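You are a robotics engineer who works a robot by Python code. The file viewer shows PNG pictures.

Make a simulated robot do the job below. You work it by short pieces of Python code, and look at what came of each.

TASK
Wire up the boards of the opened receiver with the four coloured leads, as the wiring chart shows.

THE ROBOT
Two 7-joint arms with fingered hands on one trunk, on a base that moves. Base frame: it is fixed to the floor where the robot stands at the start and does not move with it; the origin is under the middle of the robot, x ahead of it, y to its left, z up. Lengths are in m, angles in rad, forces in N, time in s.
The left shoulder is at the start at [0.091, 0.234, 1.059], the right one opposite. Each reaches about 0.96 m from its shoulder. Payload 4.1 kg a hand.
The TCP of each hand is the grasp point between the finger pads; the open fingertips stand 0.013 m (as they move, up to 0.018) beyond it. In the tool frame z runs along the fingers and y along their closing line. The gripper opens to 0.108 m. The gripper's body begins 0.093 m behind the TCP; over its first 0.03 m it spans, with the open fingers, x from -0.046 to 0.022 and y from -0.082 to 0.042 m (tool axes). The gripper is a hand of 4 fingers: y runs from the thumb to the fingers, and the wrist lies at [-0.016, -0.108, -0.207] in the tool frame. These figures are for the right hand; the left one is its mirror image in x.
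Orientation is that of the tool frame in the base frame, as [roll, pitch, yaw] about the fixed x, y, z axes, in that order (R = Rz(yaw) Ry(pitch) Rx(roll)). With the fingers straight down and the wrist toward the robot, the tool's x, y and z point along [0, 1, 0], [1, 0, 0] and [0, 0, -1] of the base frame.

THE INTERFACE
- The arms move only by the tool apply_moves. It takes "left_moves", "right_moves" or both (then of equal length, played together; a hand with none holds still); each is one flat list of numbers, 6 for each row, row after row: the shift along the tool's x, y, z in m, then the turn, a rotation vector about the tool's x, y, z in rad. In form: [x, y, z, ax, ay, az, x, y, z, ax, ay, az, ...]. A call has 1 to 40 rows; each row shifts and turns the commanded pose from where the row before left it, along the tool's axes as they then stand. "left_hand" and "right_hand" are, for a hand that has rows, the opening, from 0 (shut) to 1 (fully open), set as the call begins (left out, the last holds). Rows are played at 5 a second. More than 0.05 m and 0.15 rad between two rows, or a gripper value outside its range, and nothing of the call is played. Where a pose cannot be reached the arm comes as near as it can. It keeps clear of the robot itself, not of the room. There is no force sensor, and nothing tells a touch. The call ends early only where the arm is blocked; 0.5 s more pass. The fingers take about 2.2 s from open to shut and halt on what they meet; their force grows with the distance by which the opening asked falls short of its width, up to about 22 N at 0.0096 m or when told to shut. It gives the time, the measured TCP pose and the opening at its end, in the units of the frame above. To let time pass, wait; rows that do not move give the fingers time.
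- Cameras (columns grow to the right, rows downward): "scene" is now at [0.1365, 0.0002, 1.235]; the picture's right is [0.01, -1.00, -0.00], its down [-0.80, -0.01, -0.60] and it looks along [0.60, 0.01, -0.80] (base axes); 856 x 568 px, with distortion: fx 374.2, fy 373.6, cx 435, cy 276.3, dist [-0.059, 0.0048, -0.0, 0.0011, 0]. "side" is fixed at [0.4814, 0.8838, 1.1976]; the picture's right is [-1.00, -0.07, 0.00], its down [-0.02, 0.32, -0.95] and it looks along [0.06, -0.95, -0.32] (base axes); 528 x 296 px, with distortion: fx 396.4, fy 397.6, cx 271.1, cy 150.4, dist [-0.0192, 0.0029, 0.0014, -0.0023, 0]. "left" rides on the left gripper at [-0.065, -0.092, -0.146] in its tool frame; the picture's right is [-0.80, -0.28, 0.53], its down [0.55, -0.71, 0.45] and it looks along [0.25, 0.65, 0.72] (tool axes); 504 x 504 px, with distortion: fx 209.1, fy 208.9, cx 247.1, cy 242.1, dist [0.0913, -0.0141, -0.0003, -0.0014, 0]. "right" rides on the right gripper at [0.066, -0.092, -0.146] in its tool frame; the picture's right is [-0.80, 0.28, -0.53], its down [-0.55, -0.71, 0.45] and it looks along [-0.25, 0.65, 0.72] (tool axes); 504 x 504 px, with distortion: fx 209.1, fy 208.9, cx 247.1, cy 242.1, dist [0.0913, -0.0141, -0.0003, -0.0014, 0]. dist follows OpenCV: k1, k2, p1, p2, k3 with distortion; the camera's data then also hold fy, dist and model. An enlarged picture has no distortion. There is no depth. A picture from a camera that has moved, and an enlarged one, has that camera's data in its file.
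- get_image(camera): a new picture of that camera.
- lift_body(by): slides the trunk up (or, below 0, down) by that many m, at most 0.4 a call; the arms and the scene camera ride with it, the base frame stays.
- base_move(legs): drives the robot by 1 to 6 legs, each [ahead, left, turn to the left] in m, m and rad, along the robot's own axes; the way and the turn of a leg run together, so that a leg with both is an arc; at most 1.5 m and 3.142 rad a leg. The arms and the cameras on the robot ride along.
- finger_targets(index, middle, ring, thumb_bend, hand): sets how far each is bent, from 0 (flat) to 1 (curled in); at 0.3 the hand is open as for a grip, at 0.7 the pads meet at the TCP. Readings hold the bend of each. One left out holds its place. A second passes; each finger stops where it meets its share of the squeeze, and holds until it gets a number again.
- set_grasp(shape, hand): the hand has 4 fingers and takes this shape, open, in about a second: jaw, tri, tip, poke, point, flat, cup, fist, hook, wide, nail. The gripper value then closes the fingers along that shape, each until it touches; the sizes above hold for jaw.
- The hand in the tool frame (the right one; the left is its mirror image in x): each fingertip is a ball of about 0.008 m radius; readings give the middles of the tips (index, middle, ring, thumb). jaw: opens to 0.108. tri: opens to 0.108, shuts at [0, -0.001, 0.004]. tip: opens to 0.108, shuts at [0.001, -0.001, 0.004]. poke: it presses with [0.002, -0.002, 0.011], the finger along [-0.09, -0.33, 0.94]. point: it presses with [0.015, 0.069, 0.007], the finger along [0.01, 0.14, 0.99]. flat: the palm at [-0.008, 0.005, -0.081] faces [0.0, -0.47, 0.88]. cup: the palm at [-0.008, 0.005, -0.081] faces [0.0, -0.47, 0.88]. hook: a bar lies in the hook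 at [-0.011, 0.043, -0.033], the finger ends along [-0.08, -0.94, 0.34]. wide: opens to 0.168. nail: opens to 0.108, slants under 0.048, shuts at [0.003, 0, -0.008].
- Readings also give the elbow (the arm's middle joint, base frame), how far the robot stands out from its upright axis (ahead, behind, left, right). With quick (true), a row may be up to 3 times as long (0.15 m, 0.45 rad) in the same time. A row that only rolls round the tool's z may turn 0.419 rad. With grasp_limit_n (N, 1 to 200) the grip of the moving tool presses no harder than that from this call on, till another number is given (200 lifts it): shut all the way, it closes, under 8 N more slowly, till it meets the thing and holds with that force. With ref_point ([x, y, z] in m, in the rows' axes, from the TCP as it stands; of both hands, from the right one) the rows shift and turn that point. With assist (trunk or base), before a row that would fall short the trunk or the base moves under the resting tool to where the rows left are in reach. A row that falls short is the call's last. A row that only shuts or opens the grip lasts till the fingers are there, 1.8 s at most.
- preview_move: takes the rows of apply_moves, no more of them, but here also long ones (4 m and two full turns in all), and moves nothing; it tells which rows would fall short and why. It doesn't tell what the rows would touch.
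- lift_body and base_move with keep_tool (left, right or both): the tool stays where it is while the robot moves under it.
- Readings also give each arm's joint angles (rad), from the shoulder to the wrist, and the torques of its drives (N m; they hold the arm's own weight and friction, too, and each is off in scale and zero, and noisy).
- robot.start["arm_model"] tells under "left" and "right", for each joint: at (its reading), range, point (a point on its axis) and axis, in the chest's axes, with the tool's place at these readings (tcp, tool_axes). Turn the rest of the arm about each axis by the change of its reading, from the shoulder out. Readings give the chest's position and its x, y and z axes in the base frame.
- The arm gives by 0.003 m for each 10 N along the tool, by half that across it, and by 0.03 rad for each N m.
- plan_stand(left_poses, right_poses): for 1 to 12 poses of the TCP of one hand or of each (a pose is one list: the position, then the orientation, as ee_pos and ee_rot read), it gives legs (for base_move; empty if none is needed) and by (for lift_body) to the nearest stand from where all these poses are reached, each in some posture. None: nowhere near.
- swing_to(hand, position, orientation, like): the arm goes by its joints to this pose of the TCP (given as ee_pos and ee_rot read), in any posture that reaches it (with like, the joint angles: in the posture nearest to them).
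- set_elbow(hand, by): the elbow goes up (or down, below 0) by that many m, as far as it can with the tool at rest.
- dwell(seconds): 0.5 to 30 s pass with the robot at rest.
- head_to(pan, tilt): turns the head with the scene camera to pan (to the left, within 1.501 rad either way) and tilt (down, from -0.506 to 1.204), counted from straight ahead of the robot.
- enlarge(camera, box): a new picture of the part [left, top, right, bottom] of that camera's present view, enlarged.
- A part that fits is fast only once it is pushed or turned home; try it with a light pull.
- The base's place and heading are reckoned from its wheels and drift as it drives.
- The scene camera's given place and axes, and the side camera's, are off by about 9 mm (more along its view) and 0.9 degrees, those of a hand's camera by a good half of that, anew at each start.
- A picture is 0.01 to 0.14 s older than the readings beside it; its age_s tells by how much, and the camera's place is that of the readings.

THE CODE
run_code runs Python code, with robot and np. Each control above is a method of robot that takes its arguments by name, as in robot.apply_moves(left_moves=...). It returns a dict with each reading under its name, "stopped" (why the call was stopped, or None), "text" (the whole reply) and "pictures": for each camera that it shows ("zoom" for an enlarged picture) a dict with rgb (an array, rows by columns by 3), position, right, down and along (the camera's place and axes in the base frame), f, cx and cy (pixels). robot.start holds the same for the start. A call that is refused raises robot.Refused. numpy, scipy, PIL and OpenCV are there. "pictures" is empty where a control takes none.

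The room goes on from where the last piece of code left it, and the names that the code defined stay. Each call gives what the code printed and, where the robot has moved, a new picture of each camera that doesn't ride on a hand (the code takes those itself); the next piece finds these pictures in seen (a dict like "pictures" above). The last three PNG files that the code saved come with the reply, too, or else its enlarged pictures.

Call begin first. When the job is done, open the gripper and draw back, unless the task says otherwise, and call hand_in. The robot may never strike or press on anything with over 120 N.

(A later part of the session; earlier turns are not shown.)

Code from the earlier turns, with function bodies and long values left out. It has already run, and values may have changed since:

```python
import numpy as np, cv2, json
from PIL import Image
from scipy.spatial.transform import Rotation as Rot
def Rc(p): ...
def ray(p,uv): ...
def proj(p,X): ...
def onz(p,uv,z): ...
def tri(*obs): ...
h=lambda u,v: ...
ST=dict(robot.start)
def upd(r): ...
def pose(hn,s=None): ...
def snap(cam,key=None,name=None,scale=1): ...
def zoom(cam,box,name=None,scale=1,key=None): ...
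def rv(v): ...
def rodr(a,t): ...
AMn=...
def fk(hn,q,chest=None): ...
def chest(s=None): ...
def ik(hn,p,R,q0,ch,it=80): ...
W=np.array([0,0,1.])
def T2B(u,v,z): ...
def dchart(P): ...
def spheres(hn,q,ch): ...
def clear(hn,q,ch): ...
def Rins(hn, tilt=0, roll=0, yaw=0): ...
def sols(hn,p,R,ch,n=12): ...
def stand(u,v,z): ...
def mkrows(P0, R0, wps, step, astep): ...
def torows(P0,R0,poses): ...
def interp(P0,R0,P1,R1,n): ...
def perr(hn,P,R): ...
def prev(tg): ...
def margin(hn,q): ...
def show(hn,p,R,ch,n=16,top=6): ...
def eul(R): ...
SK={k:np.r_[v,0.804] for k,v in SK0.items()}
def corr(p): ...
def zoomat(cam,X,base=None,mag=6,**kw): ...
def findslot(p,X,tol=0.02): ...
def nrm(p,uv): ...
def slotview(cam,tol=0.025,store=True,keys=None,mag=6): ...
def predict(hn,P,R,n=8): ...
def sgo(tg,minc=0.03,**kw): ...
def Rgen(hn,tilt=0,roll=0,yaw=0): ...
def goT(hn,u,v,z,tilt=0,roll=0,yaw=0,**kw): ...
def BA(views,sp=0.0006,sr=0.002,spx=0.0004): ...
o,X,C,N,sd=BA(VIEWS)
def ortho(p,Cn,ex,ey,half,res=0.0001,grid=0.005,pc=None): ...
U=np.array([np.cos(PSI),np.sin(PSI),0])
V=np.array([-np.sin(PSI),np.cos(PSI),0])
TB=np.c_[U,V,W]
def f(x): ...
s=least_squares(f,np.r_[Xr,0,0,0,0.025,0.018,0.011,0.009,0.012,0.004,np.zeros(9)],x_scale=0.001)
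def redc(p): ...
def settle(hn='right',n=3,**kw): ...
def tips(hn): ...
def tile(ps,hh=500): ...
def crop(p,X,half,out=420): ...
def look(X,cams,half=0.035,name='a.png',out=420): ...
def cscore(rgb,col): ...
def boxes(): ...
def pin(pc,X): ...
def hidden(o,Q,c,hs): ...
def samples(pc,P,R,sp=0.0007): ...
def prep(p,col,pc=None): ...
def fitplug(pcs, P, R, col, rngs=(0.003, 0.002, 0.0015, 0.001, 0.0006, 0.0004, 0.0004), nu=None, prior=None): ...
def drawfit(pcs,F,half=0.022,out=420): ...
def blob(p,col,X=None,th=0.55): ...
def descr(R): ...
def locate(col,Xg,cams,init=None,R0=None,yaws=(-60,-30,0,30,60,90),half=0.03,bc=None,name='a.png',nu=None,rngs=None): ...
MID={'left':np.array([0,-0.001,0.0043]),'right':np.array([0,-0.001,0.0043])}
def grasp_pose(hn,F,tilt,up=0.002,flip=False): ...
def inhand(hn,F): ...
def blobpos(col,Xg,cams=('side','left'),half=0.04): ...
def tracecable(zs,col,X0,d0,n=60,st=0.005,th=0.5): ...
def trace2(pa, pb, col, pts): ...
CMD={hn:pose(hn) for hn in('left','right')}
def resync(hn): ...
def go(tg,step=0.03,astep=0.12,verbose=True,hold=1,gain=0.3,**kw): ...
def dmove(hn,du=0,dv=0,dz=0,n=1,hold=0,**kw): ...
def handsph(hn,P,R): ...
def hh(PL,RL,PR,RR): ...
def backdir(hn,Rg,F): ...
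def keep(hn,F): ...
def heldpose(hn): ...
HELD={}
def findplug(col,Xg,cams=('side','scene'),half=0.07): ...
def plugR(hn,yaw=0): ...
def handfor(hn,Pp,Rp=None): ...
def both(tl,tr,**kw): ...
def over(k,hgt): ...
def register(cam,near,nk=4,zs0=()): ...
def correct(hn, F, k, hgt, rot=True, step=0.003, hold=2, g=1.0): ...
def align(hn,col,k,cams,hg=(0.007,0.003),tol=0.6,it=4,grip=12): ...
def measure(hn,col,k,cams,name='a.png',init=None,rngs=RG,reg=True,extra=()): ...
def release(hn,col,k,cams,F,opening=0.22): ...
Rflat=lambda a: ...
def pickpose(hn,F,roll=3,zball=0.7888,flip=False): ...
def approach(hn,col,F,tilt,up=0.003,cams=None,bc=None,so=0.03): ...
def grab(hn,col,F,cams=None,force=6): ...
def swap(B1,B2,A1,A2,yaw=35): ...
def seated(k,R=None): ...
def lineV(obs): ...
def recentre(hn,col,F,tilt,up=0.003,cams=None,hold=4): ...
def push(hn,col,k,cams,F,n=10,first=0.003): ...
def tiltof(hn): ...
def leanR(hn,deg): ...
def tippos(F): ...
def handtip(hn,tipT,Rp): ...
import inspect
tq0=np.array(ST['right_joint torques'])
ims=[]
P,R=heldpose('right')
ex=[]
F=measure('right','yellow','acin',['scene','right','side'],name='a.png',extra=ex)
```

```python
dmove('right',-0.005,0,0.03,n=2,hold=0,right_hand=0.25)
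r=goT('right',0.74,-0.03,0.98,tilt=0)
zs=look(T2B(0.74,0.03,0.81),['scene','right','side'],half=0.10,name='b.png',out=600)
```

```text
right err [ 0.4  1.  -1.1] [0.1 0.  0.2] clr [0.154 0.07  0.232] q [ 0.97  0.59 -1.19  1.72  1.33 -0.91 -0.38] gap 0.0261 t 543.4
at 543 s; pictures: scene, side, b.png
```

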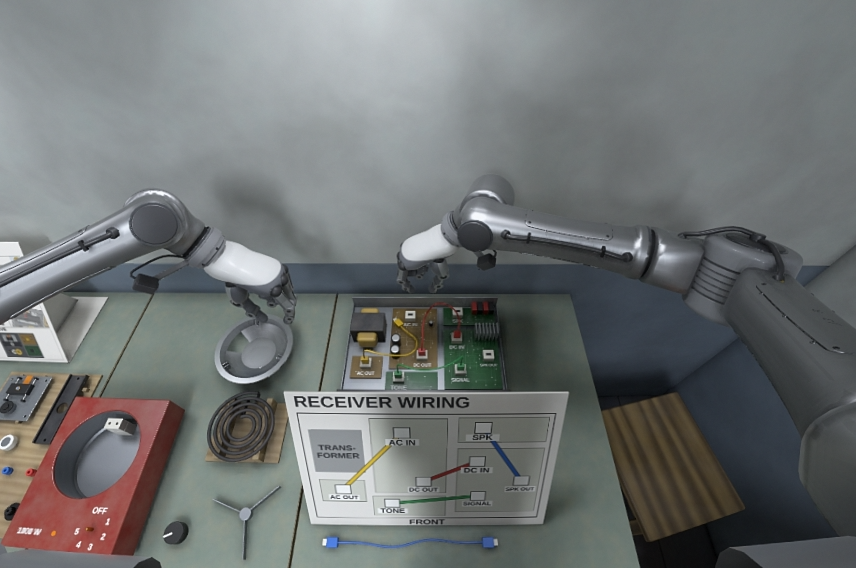

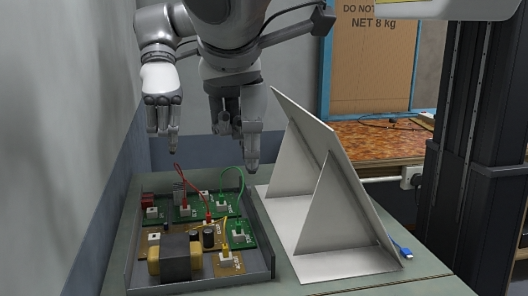

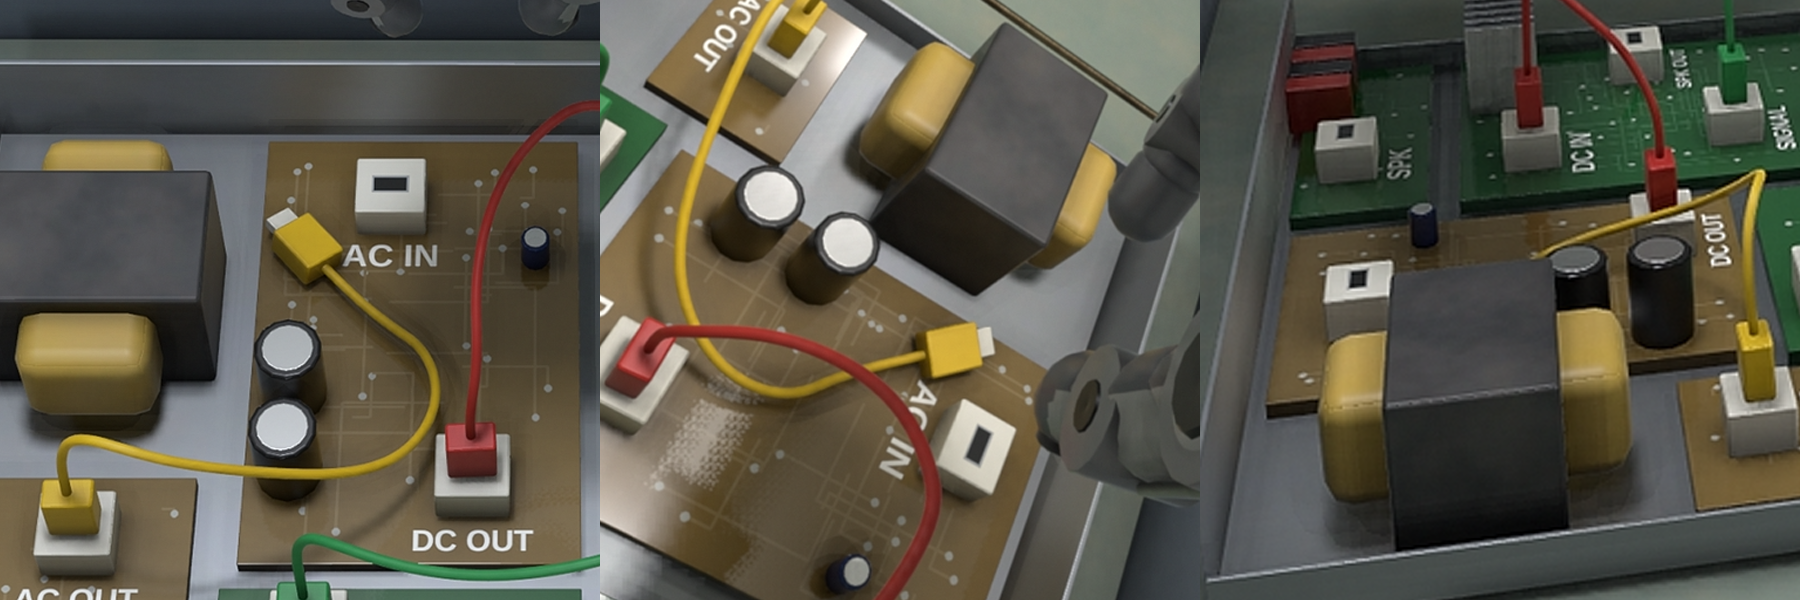

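```python
import types
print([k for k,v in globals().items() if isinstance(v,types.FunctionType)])
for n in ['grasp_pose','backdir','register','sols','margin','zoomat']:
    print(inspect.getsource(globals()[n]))
def Rth(hn,tilt=0,pitch=0,yaw=0):
    s=1 if hn=='right' else -1
    return rv(W*np.radians(yaw))@rv(V*np.radians(pitch))@rv(U*np.radians(s*tilt))@np.c_[V,U,-W]
ch=chest()
for hn in ('right','left'):
  for k in ('acin','spk'):
    for t in (17,27):
        print(hn,k,t); show(hn,np.r_[SK[k][:2],0.826],Rth(hn,t),ch,n=10,top=3)
print(ST['right_fingertips'],ST['right_finger_gap'])
```

```text
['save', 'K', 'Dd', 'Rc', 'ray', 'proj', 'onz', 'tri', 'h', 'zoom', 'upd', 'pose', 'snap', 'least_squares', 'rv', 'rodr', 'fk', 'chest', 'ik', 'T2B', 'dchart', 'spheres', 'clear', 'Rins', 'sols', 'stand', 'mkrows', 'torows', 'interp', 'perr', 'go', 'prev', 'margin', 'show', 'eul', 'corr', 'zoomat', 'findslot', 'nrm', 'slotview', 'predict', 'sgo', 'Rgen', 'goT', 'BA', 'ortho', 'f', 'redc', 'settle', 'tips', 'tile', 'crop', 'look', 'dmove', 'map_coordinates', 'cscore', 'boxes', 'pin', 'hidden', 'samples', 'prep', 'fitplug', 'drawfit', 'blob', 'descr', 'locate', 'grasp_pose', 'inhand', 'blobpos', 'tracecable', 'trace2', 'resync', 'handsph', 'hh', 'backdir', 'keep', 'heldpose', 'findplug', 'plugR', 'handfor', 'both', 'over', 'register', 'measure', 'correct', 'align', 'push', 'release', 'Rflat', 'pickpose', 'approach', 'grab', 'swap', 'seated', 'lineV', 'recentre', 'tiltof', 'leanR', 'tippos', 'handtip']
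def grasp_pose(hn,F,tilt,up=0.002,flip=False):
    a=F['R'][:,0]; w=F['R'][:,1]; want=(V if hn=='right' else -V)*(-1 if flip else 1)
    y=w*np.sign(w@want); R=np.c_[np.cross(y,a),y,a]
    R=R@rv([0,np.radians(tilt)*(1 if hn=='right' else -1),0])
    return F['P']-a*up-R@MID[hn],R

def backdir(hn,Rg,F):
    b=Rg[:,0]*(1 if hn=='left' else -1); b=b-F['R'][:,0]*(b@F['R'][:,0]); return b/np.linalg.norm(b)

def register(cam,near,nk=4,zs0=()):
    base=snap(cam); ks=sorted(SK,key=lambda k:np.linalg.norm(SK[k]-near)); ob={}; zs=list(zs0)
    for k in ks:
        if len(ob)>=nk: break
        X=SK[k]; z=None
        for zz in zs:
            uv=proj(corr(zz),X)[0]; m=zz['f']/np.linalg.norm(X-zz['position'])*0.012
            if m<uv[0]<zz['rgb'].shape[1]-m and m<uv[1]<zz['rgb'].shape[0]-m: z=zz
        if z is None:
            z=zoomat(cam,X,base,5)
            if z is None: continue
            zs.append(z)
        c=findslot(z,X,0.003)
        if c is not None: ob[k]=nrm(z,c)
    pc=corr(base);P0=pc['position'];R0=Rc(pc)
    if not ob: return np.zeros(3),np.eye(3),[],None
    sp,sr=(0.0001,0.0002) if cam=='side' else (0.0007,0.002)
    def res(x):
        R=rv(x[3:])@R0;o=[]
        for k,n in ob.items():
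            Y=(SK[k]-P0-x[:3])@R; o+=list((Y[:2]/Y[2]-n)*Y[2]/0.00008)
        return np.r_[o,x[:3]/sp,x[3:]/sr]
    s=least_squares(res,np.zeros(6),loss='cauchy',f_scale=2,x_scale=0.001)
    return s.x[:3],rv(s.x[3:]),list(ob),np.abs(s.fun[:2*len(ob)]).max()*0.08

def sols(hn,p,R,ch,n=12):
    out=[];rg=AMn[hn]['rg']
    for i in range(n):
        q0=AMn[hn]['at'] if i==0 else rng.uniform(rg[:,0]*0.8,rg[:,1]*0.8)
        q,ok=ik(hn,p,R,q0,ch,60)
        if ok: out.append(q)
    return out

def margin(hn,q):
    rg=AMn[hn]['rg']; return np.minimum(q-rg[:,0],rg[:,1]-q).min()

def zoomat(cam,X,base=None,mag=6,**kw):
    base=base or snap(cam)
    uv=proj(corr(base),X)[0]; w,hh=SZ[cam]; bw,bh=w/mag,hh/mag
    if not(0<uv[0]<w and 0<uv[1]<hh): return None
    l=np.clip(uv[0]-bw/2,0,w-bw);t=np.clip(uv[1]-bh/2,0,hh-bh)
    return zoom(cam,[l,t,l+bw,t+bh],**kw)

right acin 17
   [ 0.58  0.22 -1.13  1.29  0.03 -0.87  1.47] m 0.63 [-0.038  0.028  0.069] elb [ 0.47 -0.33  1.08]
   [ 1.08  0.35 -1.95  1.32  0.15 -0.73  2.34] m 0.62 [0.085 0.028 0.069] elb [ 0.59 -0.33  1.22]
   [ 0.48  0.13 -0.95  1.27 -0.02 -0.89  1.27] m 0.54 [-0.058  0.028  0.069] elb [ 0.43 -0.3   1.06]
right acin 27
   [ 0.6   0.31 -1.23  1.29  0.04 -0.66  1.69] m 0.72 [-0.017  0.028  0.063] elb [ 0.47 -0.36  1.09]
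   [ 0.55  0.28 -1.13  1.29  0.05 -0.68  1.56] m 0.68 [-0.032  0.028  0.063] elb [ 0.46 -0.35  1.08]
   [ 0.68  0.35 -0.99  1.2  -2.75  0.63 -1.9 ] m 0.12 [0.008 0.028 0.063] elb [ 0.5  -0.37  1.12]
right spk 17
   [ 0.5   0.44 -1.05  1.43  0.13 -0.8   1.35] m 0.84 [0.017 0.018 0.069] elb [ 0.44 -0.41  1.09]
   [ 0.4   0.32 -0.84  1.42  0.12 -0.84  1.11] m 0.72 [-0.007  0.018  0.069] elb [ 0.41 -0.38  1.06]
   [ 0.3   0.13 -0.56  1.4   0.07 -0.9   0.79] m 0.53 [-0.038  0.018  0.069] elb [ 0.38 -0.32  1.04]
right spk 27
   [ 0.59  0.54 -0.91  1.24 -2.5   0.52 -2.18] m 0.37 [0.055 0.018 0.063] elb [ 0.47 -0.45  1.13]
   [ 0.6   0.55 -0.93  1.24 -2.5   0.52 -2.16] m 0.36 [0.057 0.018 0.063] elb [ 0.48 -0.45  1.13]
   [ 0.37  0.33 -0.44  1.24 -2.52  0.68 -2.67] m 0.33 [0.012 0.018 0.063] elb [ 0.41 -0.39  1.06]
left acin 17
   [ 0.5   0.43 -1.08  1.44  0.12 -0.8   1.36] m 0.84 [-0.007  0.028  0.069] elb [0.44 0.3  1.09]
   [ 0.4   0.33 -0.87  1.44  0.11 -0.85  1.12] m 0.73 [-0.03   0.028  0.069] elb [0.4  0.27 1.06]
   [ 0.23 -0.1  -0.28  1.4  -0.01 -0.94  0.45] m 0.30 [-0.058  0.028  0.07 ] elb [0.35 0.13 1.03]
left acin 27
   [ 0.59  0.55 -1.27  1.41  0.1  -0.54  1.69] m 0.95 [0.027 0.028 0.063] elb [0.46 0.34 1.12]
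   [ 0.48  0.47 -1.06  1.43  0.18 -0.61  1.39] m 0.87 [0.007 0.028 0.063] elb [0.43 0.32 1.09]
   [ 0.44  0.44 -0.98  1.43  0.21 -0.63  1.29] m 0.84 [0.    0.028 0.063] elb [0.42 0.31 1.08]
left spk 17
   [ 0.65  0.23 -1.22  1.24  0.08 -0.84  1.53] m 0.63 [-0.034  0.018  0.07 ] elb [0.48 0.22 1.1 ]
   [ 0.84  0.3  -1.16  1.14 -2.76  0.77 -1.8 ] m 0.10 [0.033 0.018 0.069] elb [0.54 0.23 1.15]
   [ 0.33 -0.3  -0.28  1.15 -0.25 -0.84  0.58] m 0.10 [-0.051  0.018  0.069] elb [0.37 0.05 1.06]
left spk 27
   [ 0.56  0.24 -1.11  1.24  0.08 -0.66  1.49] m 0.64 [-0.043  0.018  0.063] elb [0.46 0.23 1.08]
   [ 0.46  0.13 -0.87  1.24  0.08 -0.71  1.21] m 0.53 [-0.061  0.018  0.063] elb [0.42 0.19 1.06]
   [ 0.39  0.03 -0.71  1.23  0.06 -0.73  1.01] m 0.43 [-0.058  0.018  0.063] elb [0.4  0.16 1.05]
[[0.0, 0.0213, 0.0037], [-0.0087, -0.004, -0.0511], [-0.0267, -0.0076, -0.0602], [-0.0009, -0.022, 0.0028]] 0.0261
at 543 s; pictures: none, as the robot has not moved
```

```python
print(MID, AMn['right']['rg'])
for t in (17,27):
    for X in (np.r_[SK['acin'][:2],0.826],T2B(0.70,0.04,0.88),np.r_[SK['spk'][:2],0.826]):
        w,ok,q=predict('right',X,Rth('right',t),n=16); print(t,(X@TB).round(2),w.round(3),ok,q.round(2),(fk('right',q,chest())[2][3]@TB).round(2))
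print(np.array(ST['right_elbow'])@TB, [k for k in ST])
```

```text
{'left': array([-0.0005, -0.001 ,  0.0043]), 'right': array([ 0.    , -0.001 ,  0.0043])} [[-1.1519  2.9671]
 [-0.4014  2.5656]
 [-2.5656  2.5656]
 [ 0.0349  2.5133]
 [-2.8623  2.8623]
 [-2.0071  2.0071]
 [-3.002   3.002 ]]
17 [0.79 0.   0.83] [-0.063  0.028  0.069] True [ 0.42  0.05 -0.81  1.26 -0.07 -0.89  1.13] [ 0.41 -0.28  1.05]
17 [0.7  0.04 0.88] [-0.055  0.078  0.123] True [ 0.31  0.07 -0.94  1.59 -0.17 -1.16  1.22] [ 0.37 -0.29  1.03]
17 [ 0.8  -0.11  0.83] [-0.017  0.018  0.069] True [ 0.36  0.27 -0.74  1.41  0.1  -0.86  1.  ] [ 0.4  -0.36  1.05]
27 [0.79 0.   0.83] [-0.057  0.028  0.063] True [ 0.36  0.05 -0.71  1.28  0.04 -0.75  1.04] [ 0.39 -0.28  1.04]
27 [0.7  0.04 0.88] [-0.058  0.076  0.117] True [ 0.22  0.06 -0.83  1.62 -0.12 -0.99  1.16] [ 0.34 -0.29  1.02]
27 [ 0.8  -0.11  0.83] [-0.003  0.018  0.063] True [ 0.32  0.28 -0.67  1.42  0.26 -0.73  0.92] [ 0.39 -0.37  1.05]
[ 0.5689 -0.4277  1.2321] ['stopped', 'text', 't', 'left_ee_pos', 'left_ee_rot', 'left_finger_gap', 'left_shape', 'left_bend', 'left_fingertips', 'left_joint angles', 'left_joint torques', 'left_elbow', 'right_ee_pos', 'right_ee_rot', 'right_finger_gap', 'right_shape', 'right_bend', 'right_fingertips', 'right_joint angles', 'right_joint torques', 'right_elbow', 'trunk travel left (down, up)', 'robot x, y, heading', 'stands out', 'chest position', 'chest axes', 'head pan, tilt', 'pictures', 'arm_model', "left joints allow a turn about the tool's z of", "right joints allow a turn about the tool's z of"]
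at 543 s; pictures: none, as the robot has not moved
```

```python
print(ST['trunk travel left (down, up)'])
Xc=T2B(0.72,0.03,0.81)
zs=look(Xc,['scene','right','side'],half=0.09,name=None)
pcs={}
for c,z in zs.items():
    pc=corr(z); m=(cscore(z['rgb'],'yellow')>0.5).astype(np.uint8)
    from scipy.ndimage import distance_transform_edt as edt
    pc['dt']=edt(m==0)-edt(m>0); pc['m']=m; pcs[c]=pc
Image.fromarray(zs['scene']['rgb']).save('a.png'); print(zs['scene']['rgb'].shape)
Fy=locate('yellow',T2B(0.775,0.03,0.80),['scene','right'],R0=Rflat(U*0.8+V*0.6),yaws=(0,),name='b.png')
```

```text
[-0.9, 0.04]
(569, 856, 3)
blob [0.7661 0.0295 0.7976] [0.0006, 0.0006]
yellow [0.7662 0.0296 0.7984] axis [0.752 0.659 0.006] width [-0.643  0.732  0.227] yaw 41.3 ['scene', 'right'] [(78, 115), (103, 118)] sh [[0.4, 0.3, 0.4], [-0.4, -0.3, -0.4]]
at 543 s; pictures: a.png, b.png
```

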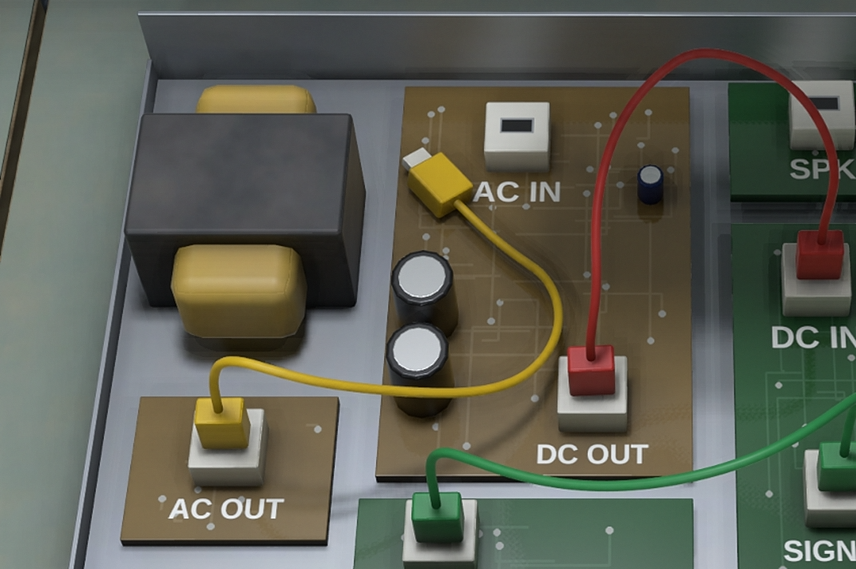

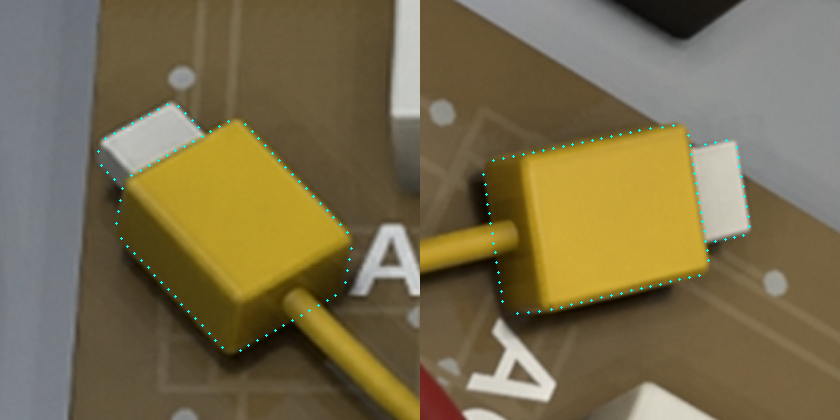

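```python
pts=[(459,205),(476,224),(495,240),(520,258),(540,277),(553,298),(557,320),(551,345),(538,365),(520,379),(495,388),(460,392),(420,392),(380,389),(340,385),(300,376),(265,366),(235,361),(218,368),(214,385),(217,405)]
C=trace2(pcs['scene'],[pcs['right']],'yellow',pts); C2=trace2(pcs['scene'],[pcs['right'],pcs['side']],'yellow',pts)
s=np.r_[0,np.cumsum(np.linalg.norm(np.diff(C[:,:3],axis=0),axis=1))]
for a,b,c in zip(C,C2,s): print(a.round(4),b.round(4),round(c,3))
```

```text
Traceback (most recent call last):
  File "code109", line 2, in <module>
    C=trace2(pcs['scene'],[pcs['right']],'yellow',pts); C2=trace2(pcs['scene'],[pcs['right'],pcs['side']],'yellow',pts)
  File "code37", line 9, in trace2
    u2,z=pin(pc,Xs); cost+=np.where(z>0.03,map_coordinates(pc['dt'],[u2[:,1],u2[:,0]],order=1,mode='constant',cval=99)*z/pc['f'],9)
         ~~~^^^^^^^
  File "code27", line 18, in pin
    Y=(np.atleast_2d(X)-pc['position'])@pc['Rm']; return Y[:,:2]/Y[:,2:]*pc['f']+[pc['cx'],pc['cy']],Y[:,2]
                                        ~~^^^^^^
KeyError: 'Rm'
at 543 s; pictures: none, as the robot has not moved
```

```python
for pc in pcs.values(): pc['Rm']=Rc(pc)
C=trace2(pcs['scene'],[pcs['right']],'yellow',pts); C2=trace2(pcs['scene'],[pcs['right'],pcs['side']],'yellow',pts)
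s=np.r_[0,np.cumsum(np.linalg.norm(np.diff(C[:,:3],axis=0),axis=1))]
for a,b,c in zip(C,C2,s): print(a.round(4),b.round(4),round(c,3))
```

```text
[ 0.758   0.0224  0.7985 -0.0044] [0.7364 0.019  0.8358 0.0034] 0.0
[ 0.7507  0.0158  0.7972 -0.003 ] [0.7308 0.0129 0.8323 0.003 ] 0.01
[ 0.7143  0.0047  0.8504 -0.002 ] [0.7285 0.0065 0.825  0.004 ] 0.075
[ 0.665  -0.0088  0.9273 -0.0046] [ 0.7267 -0.002   0.8152 -0.0013] 0.168
[ 0.6852 -0.0125  0.8779 -0.0045] [ 0.7231 -0.009   0.8077 -0.0041] 0.221
[ 0.6663 -0.0179  0.8992 -0.0048] [ 0.7157 -0.0138  0.8059 -0.0029] 0.25
[ 0.6723 -0.0182  0.8728 -0.0022] [ 0.7072 -0.0154  0.8055 -0.0043] 0.277
[ 0.6628 -0.0166  0.8741 -0.0028] [ 0.6998 -0.0133  0.8008 -0.0054] 0.287
[ 0.6624 -0.0119  0.8607 -0.0032] [ 0.6987 -0.0082  0.7874 -0.0036] 0.301
[ 0.6614 -0.0058  0.8525 -0.0029] [ 0.678  -0.0038  0.8186 -0.0034] 0.311
[ 0.6611  0.0027  0.8465 -0.0029] [ 0.6718  0.0042  0.8244 -0.0042] 0.322
[ 0.6628  0.0147  0.8399 -0.0049] [ 0.6673  0.0155  0.8308 -0.0056] 0.336
[ 0.6908  0.034   0.782  -0.0054] [ 0.6907  0.0339  0.7823 -0.006 ] 0.403
[ 0.6604  0.0405  0.8471 -0.0067] [ 0.6586  0.04    0.8509 -0.0074] 0.475
[ 0.6691  0.0558  0.8322 -0.002 ] [ 0.6567  0.0523  0.8579 -0.0032] 0.498
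[ 0.6628  0.0665  0.8519 -0.0043] [ 0.6627  0.0664  0.8522 -0.0034] 0.521
[ 0.6644  0.0776  0.8559 -0.003 ] [ 0.6572  0.0751  0.8705 -0.0041] 0.533
[ 0.6629  0.0864  0.8625 -0.0016] [ 0.6629  0.0864  0.8625 -0.003 ] 0.544
[ 0.663   0.0926  0.8573 -0.001 ] [ 0.6631  0.0927  0.857  -0.0025] 0.552
[ 0.6624  0.0954  0.846  -0.0016] [ 0.6627  0.0955  0.8455 -0.0026] 0.564
[ 0.6627  0.0967  0.8305 -0.0039] [ 0.6642  0.0973  0.8273 -0.0086] 0.58
at 543 s; pictures: none, as the robot has not moved
```

```python
Fa=measure('right','yellow','acout',['scene','side'],init=seated('acout'),name=None)
Pg,Rg=grasp_pose('right',Fa,-6,up=0.0015); print(Pg@TB,Rg.T@TB)
Rg=Rgen('right',-4); Pg=Fa['P']-Fa['R'][:,0]*0.0015-Rg@MID['right']
print(hh(*pose('left'),Pg+U*0.02+W*0.14,Rg),hh(*pose('left'),Pg,Rg))
sgo({'right':(Pg+U*0.02+W*0.13,Rg)},hold=0,right_hand=0.26)
sgo({'right':(Pg+U*0.02+W*0.045,Rg)},step=0.02)
zs=look(Fa['P']+W*0.025,['scene','right','side'],half=0.06,name='b.png',out=550)
```

```text
acout: tip-slot mm [-0.4  -0.48 -6.43] lean u,v/yaw [-2.1 -0.6  0.6] [(64, 84), (55, 99)] [119, 113, 115, 108, 114] t 543.4 gap 0.0261
[0.6619 0.0977 0.8233] [[-0.9977 -0.0109 -0.0676]
 [-0.0102  0.9999 -0.0105]
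 [ 0.0677 -0.0098 -0.9977]]
(np.float64(0.046), np.int64(6), np.int64(8)) (np.float64(0.121), np.int64(0), np.int64(15))
right err [ 0.1 -0.3 -1.5] [-0.3  0.  -0. ] clr [0.077 0.145 0.203] q [ 0.93  0.32 -1.29  1.69  0.95 -0.91 -0.09] gap 0.0261 t 544.9
right err [ 1.3  0.  -1.8] [-0.   0.2 -0. ] clr [0.038 0.143 0.119] q [ 0.85  0.25 -1.35  1.49  0.93 -0.77 -0.21] gap 0.0261 t 546.3
at 546 s; pictures: scene, side, b.png
```

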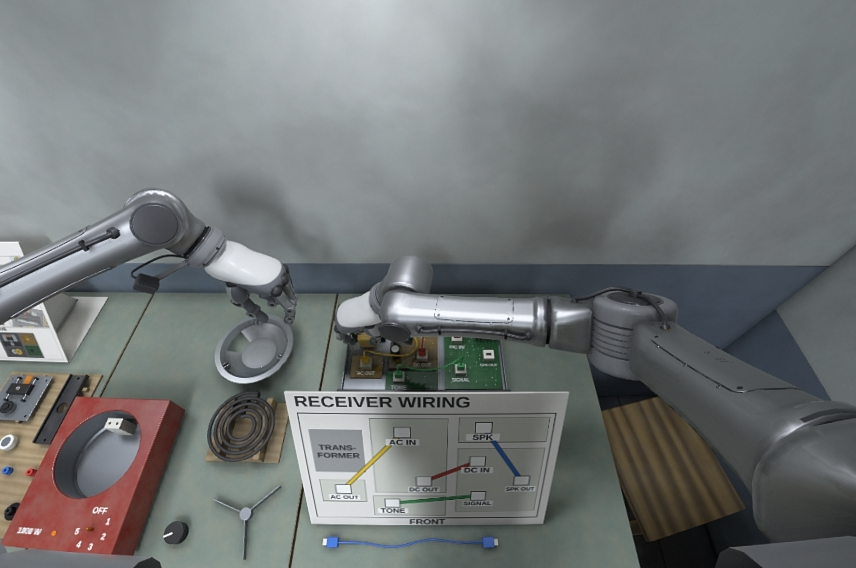

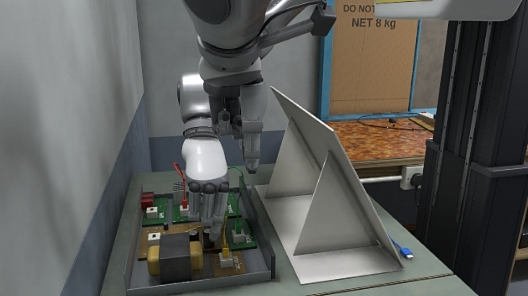

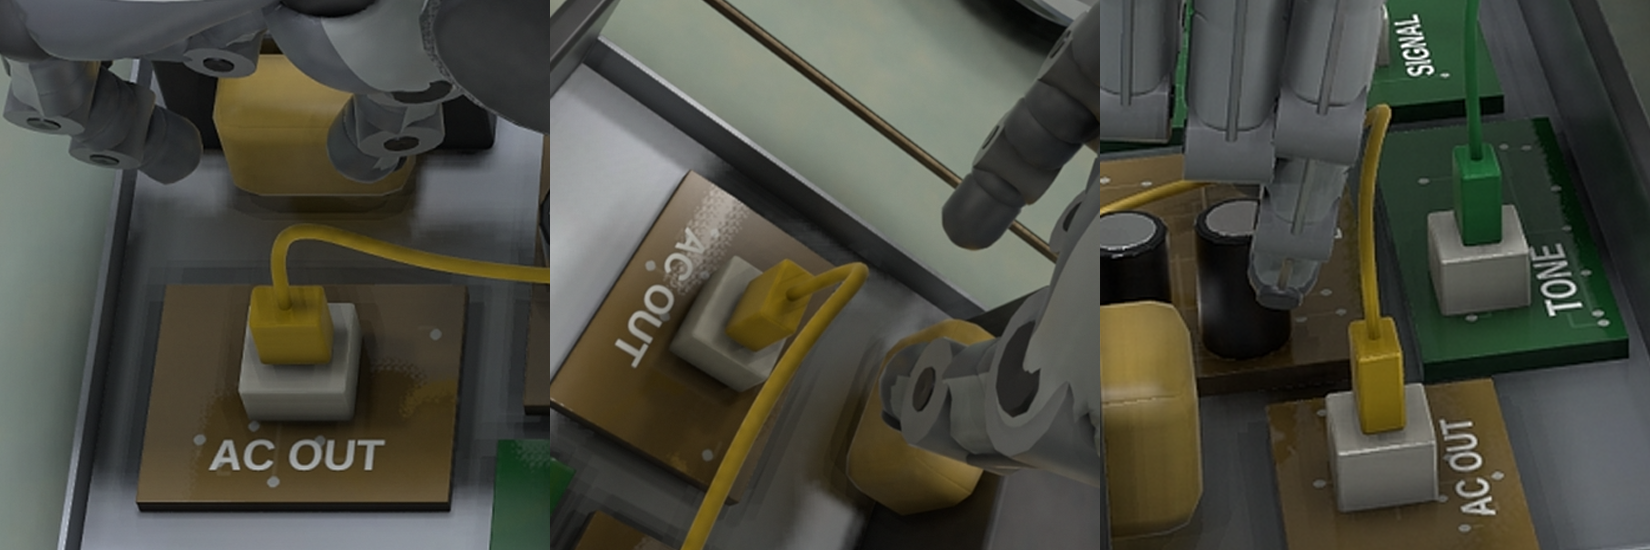

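```python
upd(robot.set_elbow(hand='right',by=0.06)); print(clear('right',ST['right_joint angles'],chest()),np.array(ST['right_elbow'])@TB,np.round(ST['right_joint angles'],2),perr('right',Pg+U*0.02+W*0.045,Rg))
resync('right')
sgo({'right':(Pg+U*0.018+W*0.02,Rg)},step=0.012,hold=0,minc=0.02)
sgo({'right':(Pg,Rg)},step=0.007,hold=3,minc=0.02)
F=measure('right','yellow','acout',['scene','right','side'],init=(Fa['P'],Fa['R'])); inhand('right',F); inhand('right',Fa)
```

```text
(np.float64(0.08029696483317285), np.float64(0.1440150245931467), np.float64(0.11901526532281781)) [ 0.5823 -0.3124  1.202 ] [ 1.03  0.29 -1.61  1.5   0.96 -0.56  0.  ] (array([ 1.1868,  0.0339, -1.4496]), array([ 0.0339, -0.0107,  0.0697]))
right err [-2.   0.1  0.7] [-0.   0.1  0.2] clr [0.079 0.146 0.096] q [ 1.01  0.27 -1.64  1.44  0.96 -0.52 -0.01] gap 0.0261 t 548.0
right err [ 0.9 -0.3  2.5] [ 0.1 -0.1  0.1] clr [0.057 0.164 0.078] q [ 0.96  0.26 -1.64  1.44  0.89 -0.52  0.01] gap 0.0261 t 549.5
acout: tip-slot mm [-0.1   0.39 -7.83] lean u,v/yaw [-4.  -0.1  0.7] [(63, 84), (55, 90), (11, 99)] [128, 129, 125, 128, 127] t 549.5 gap 0.0261
right plug in tool mm [ 0.5 -0.1  9.7] axis [ 0.141 -0.004  0.99 ] width [0.009 1.    0.002] | tips in plug frame [[-6.0, 21.3, -0.2], [-6.9, -22.0, 0.2]] gap 0.0261
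right plug in tool mm [ 1.2 -0.8  8.2] axis [ 0.108 -0.012  0.994] width [0.009 1.    0.011] | tips in plug frame [[-4.9, 22.0, 0.9], [-5.3, -21.3, 1.4]] gap 0.0261
at 550 s; pictures: scene, side, a.png
```

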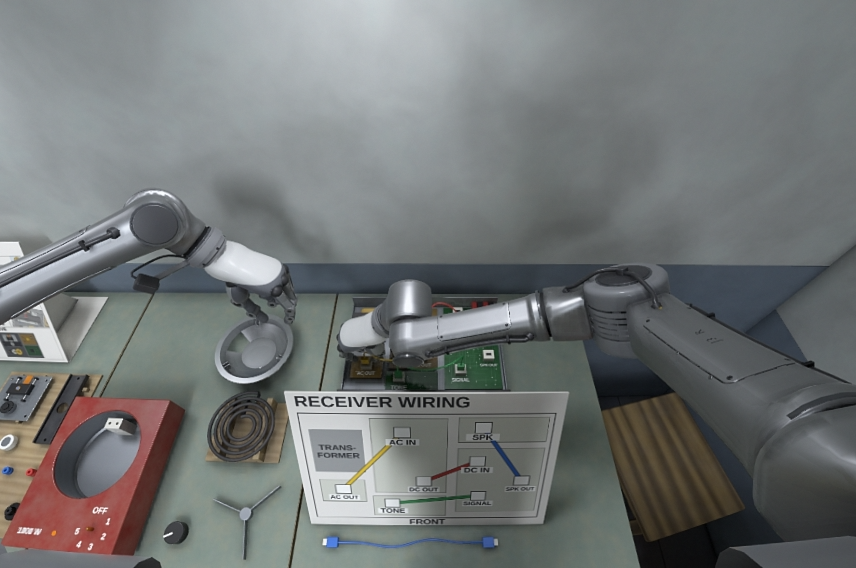

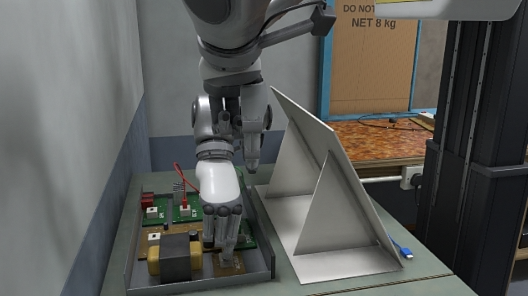

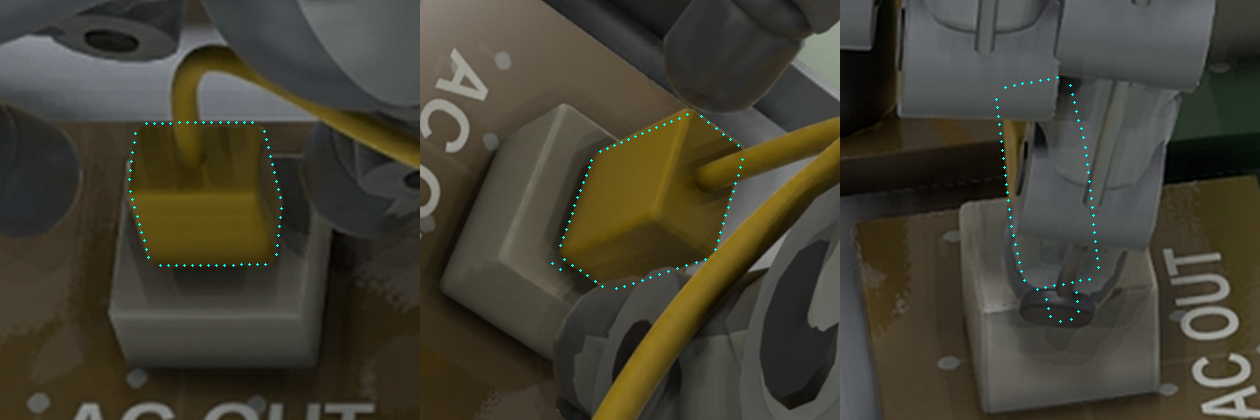

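```python
dmove('right',-0.0005,0.0003,-0.002,n=2,hold=3)
print(perr('right',Pg,Rg))
settle('right',1,right_hand=0,grasp_limit_n=12); settle('right',2)
F=measure('right','yellow','acout',['scene','right','side'],init=(Fa['P'],Fa['R'])); inhand('right',F); inhand('right',Fa); print(perr('right',Pg,Rg))
```

```text
(array([-0.8025,  0.3774, -0.2496]), array([ 0.0911, -0.0679,  0.131 ]))
acout: tip-slot mm [-0.64  0.13 -5.94] lean u,v/yaw [-3.9  0.7  1.5] [(52, 84), (39, 101), (12, 100)] [99, 103, 102, 98, 100] t 553.2 gap 0.0102
right plug in tool mm [-0.8 -1.   5. ] axis [0.136 0.012 0.991] width [ 0.023  1.    -0.015] | tips in plug frame [[-0.2, 12.9, -1.9], [-2.9, -13.6, -1.6]] gap 0.0102
right plug in tool mm [-0.5 -1.2  5.5] axis [ 0.105 -0.011  0.994] width [0.009 1.    0.011] | tips in plug frame [[-1.0, 13.0, -1.8], [-3.1, -13.5, -1.0]] gap 0.0102
(array([-0.6412,  0.2226, -0.3496]), array([0.0338, 0.1039, 0.1269]))
at 553 s; pictures: scene, side, a.png
```

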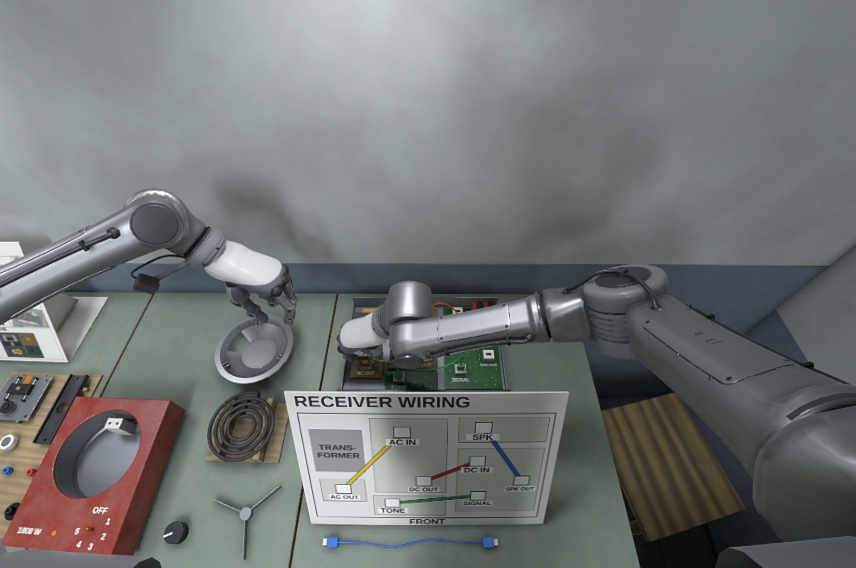

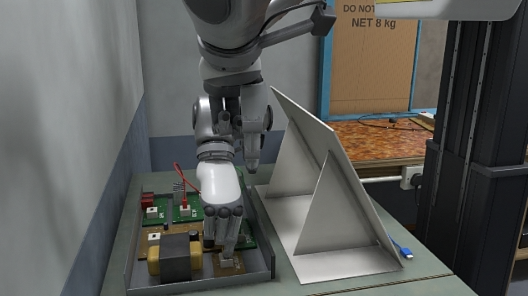

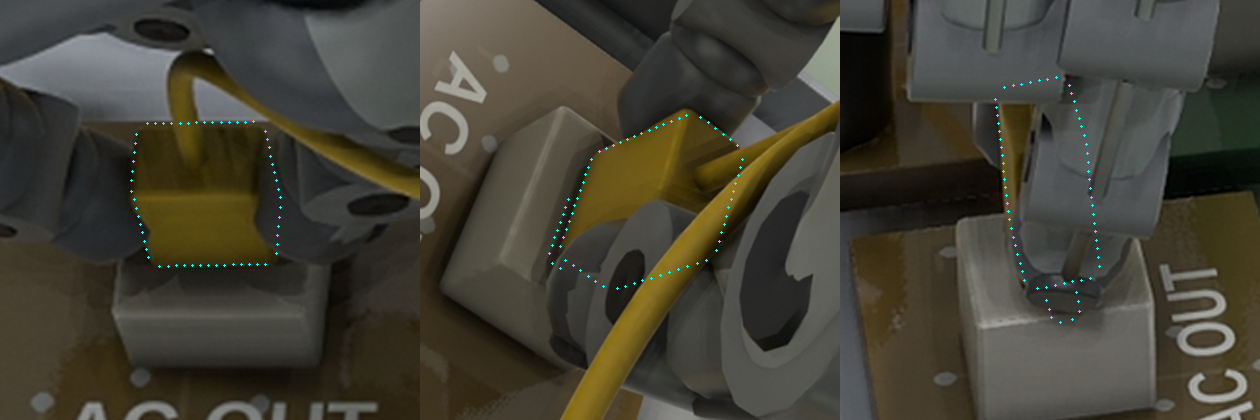

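```python
settle('right',2,right_hand=0.22,grasp_limit_n=200)
p0=pose('right')[0]
dmove('right',0.0016,0.0003,0,n=1,hold=3); print((pose('right')[0]-p0)@TB*1000)
settle('right',1,right_hand=0,grasp_limit_n=12); settle('right',2)
F=measure('right','yellow','acout',['scene','right','side'],init=(Fa['P'],Fa['R'])); inhand('right',F); inhand('right',Fa); print(perr('right',Pg,Rg))
```

```text
[1.4067 0.8193 0.2   ]
acout: tip-slot mm [ 0.03  0.17 -6.4 ] lean u,v/yaw [-0.8  0.9  3.3] [(53, 83), (45, 86), (20, 100)] [118, 115, 115, 92, 117] t 557.8 gap 0.0108
right plug in tool mm [ 1.2 -2.1  5.4] axis [0.08  0.017 0.997] width [ 0.058  0.998 -0.021] | tips in plug frame [[-1.6, 14.0, 0.1], [-2.9, -13.3, 1.0]] gap 0.0108
right plug in tool mm [ 1.3 -2.3  5.5] axis [ 0.104 -0.01   0.995] width [0.012 1.    0.009] | tips in plug frame [[-2.0, 14.1, -0.6], [-2.6, -13.1, 1.6]] gap 0.0108
(array([ 1.141 ,  1.2393, -0.2496]), array([-0.0232,  0.1612, -0.0489]))
at 558 s; pictures: scene, side, a.png
```

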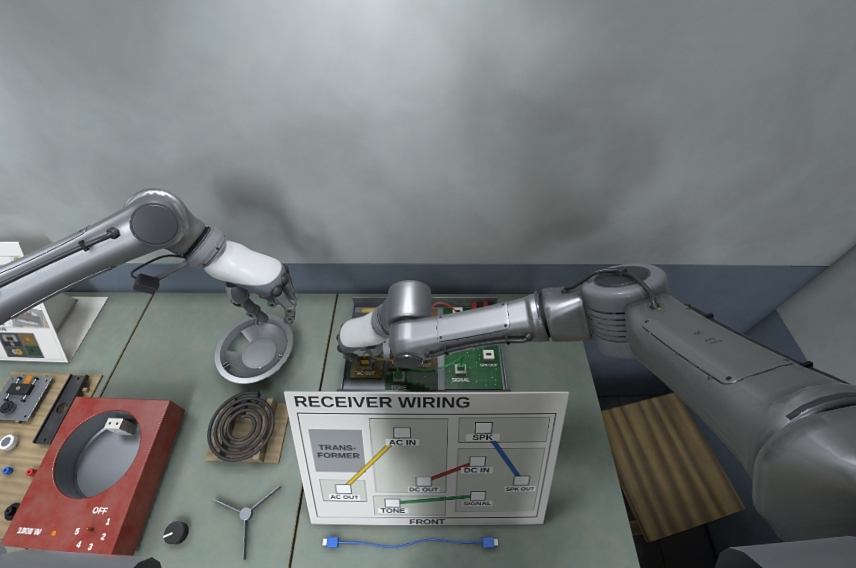

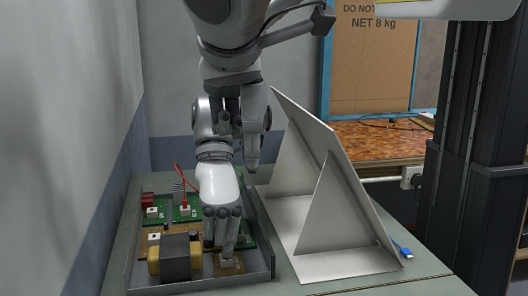

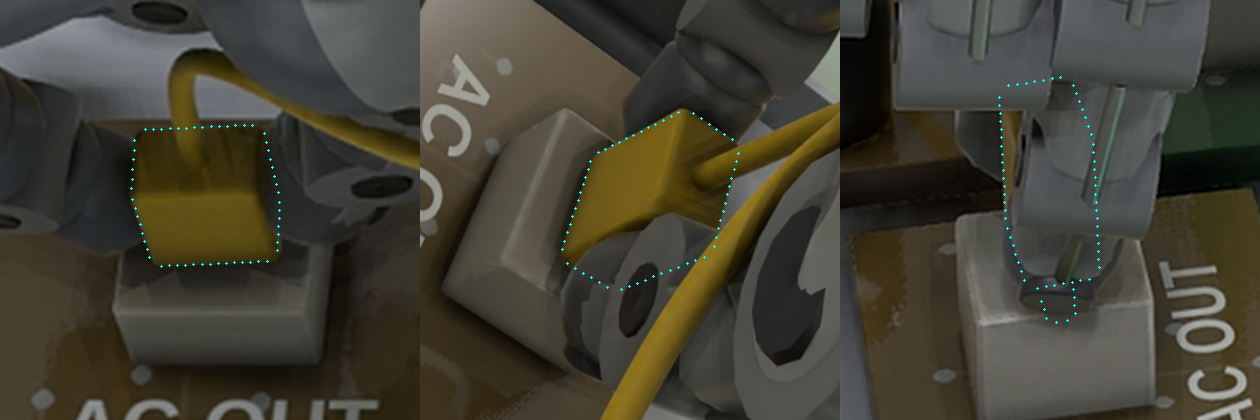

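```python
keep('right',F); F0=F
def recv():
    b=snap('side'); z=zoomat('side',SK['acin'],b,6); c=findslot(z,SK['acin'],0.004)
    return None if c is None else np.round((np.array(c)-proj(corr(z),SK['acin'])[0])*np.linalg.norm(SK['acin']-z['position'])/z['f']*1000,2)
print(recv()); tq0=np.array(ST['right_joint torques']); z0=pose('right')[0][2]
for i in range(6):
    dmove('right',0,0,0.002,n=1,hold=2)
    lag=(pose('right')[0]-CMD['right'][0])@TB*1000
    F=measure('right','yellow','acout',['scene','right'],init=(F['P'],F['R']),extra=[heldpose('right')]); inhand('right',F)
    print('  up',round((pose('right')[0][2]-z0)*1000,1),'lag',lag.round(1),'dq',(np.array(ST['right_joint torques'])-tq0).round(1)[:5],'recv',recv())
    ax=((tips('right')[[0,3]]-F['P'])@F['R'])[:,0].mean()
    if F['d'][2]>0.5 or lag[2]<-5.5 or ax<-0.0055: break
```

```text
[-0.02  0.09]
acout: tip-slot mm [-0.83 -0.08 -5.25] lean u,v/yaw [-0.1  1.2  3.3] [(53, 82), (47, 85)] [100, 100, 99, 100, 84, 100] t 558.9 gap 0.0107
right plug in tool mm [ 2.3 -2.4  4.7] axis [0.068 0.019 0.997] width [ 0.057  0.998 -0.023] | tips in plug frame [[-0.9, 14.2, 1.3], [-2.3, -13.0, 2.3]] gap 0.0107
  up 0.5 lag [-0.1  0.7 -0.5] dq [ 2.1  0.4  2.   0.1 -0.4] recv [-0.01  0.09]
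acout: tip-slot mm [-0.78 -0.27 -5.13] lean u,v/yaw [1.1 0.8 3.2] [(57, 82), (47, 86)] [85, 74, 104, 104, 83, 104] t 560.0 gap 0.0107
right plug in tool mm [ 2.8 -1.7  5.1] axis [0.048 0.013 0.999] width [ 0.055  0.998 -0.016] | tips in plug frame [[-1.3, 13.5, 1.7], [-2.5, -13.8, 2.8]] gap 0.0107
  up 1.0 lag [ 0.  -0.1 -2. ] dq [ 3.1 -0.2  2.7  1.2 -0.5] recv [-0.02  0.09]
acout: tip-slot mm [-1.27 -0.25 -1.39] lean u,v/yaw [1.2 0.9 3.4] [(49, 82), (46, 86)] [78, 95, 95, 95, 78, 95] t 561.1 gap 0.0106
right plug in tool mm [ 3.1 -2.   2.5] axis [0.047 0.015 0.999] width [ 0.059  0.998 -0.018] | tips in plug frame [[1.2, 13.8, 2.2], [0.0, -13.5, 3.1]] gap 0.0106
  up 2.2 lag [-0.1  0.2 -2.8] dq [ 4.1 -0.3  3.4  1.3 -0.5] recv [-0.02  0.09]
acout: tip-slot mm [-1.93 -0.09  2.99] lean u,v/yaw [0.4 0.7 3.2] [(54, 82), (43, 86)] [97, 97, 97, 97, 97, 90] t 562.2 gap 0.0107
right plug in tool mm [ 2.6 -1.5  2.9] axis [0.06  0.011 0.998] width [ 0.056  0.998 -0.014] | tips in plug frame [[0.8, 13.3, 1.6], [-0.4, -14.0, 2.6]] gap 0.0107
  up 7.0 lag [-1.  -0.1  0. ] dq [ 0.6  1.1  0.3 -0.2 -0. ] recv [-0.02  0.09]
at 562 s; pictures: scene, side, a.png
```

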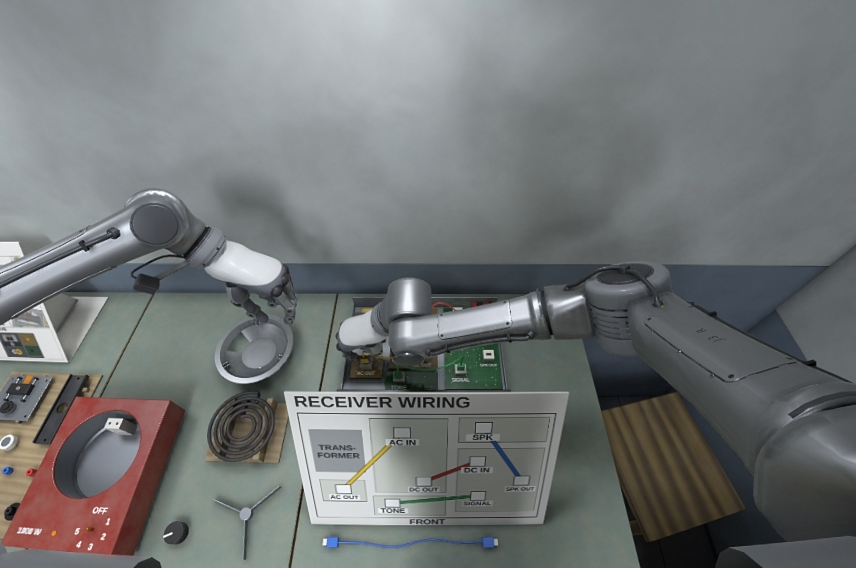

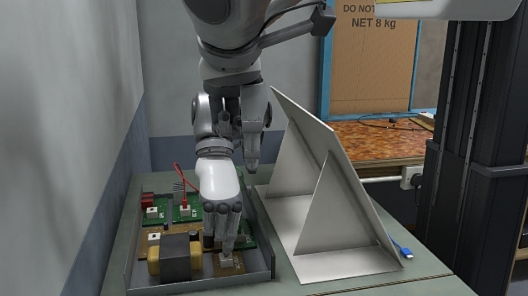

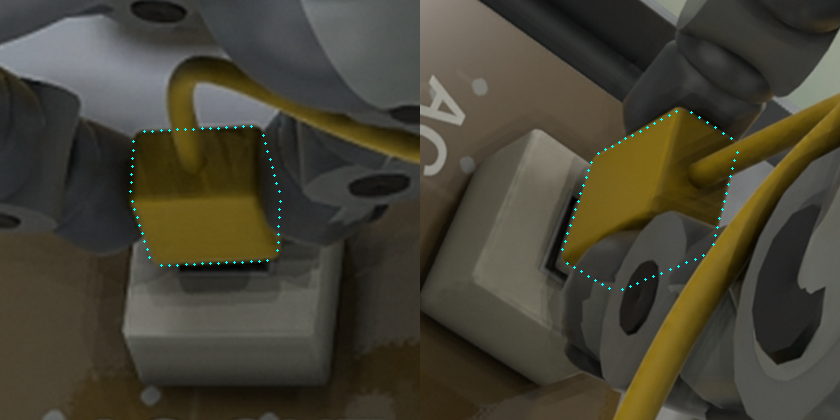

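```python
dmove('right',0,0,0.012,n=2,hold=0,right_hand=0,grasp_limit_n=6)
sgo({'right':(T2B(0.70,0.05,0.96),Rgen('right',-4))},step=0.02,hold=0,verbose=False)
sgo({'right':(T2B(0.725,-0.005,1.09),Rgen('right',-4,0,-8))},step=0.015,hold=0,verbose=False)
sgo({'right':(T2B(0.72,-0.06,1.19),Rgen('right',-6,0,-20))},step=0.015,hold=2)
zs=look(T2B(0.68,-0.03,1.10),['scene','side'],half=0.13,name='b.png',out=600)
```

```text
right err [-1.  -1.4  0.2] [ 0.2 -0.   0. ] clr [0.245 0.109 0.442] q [ 1.38  0.92 -1.34  2.22  1.13 -0.9   0.48] gap 0.0097 t 571.1
at 573 s; pictures: scene, side, b.png
```

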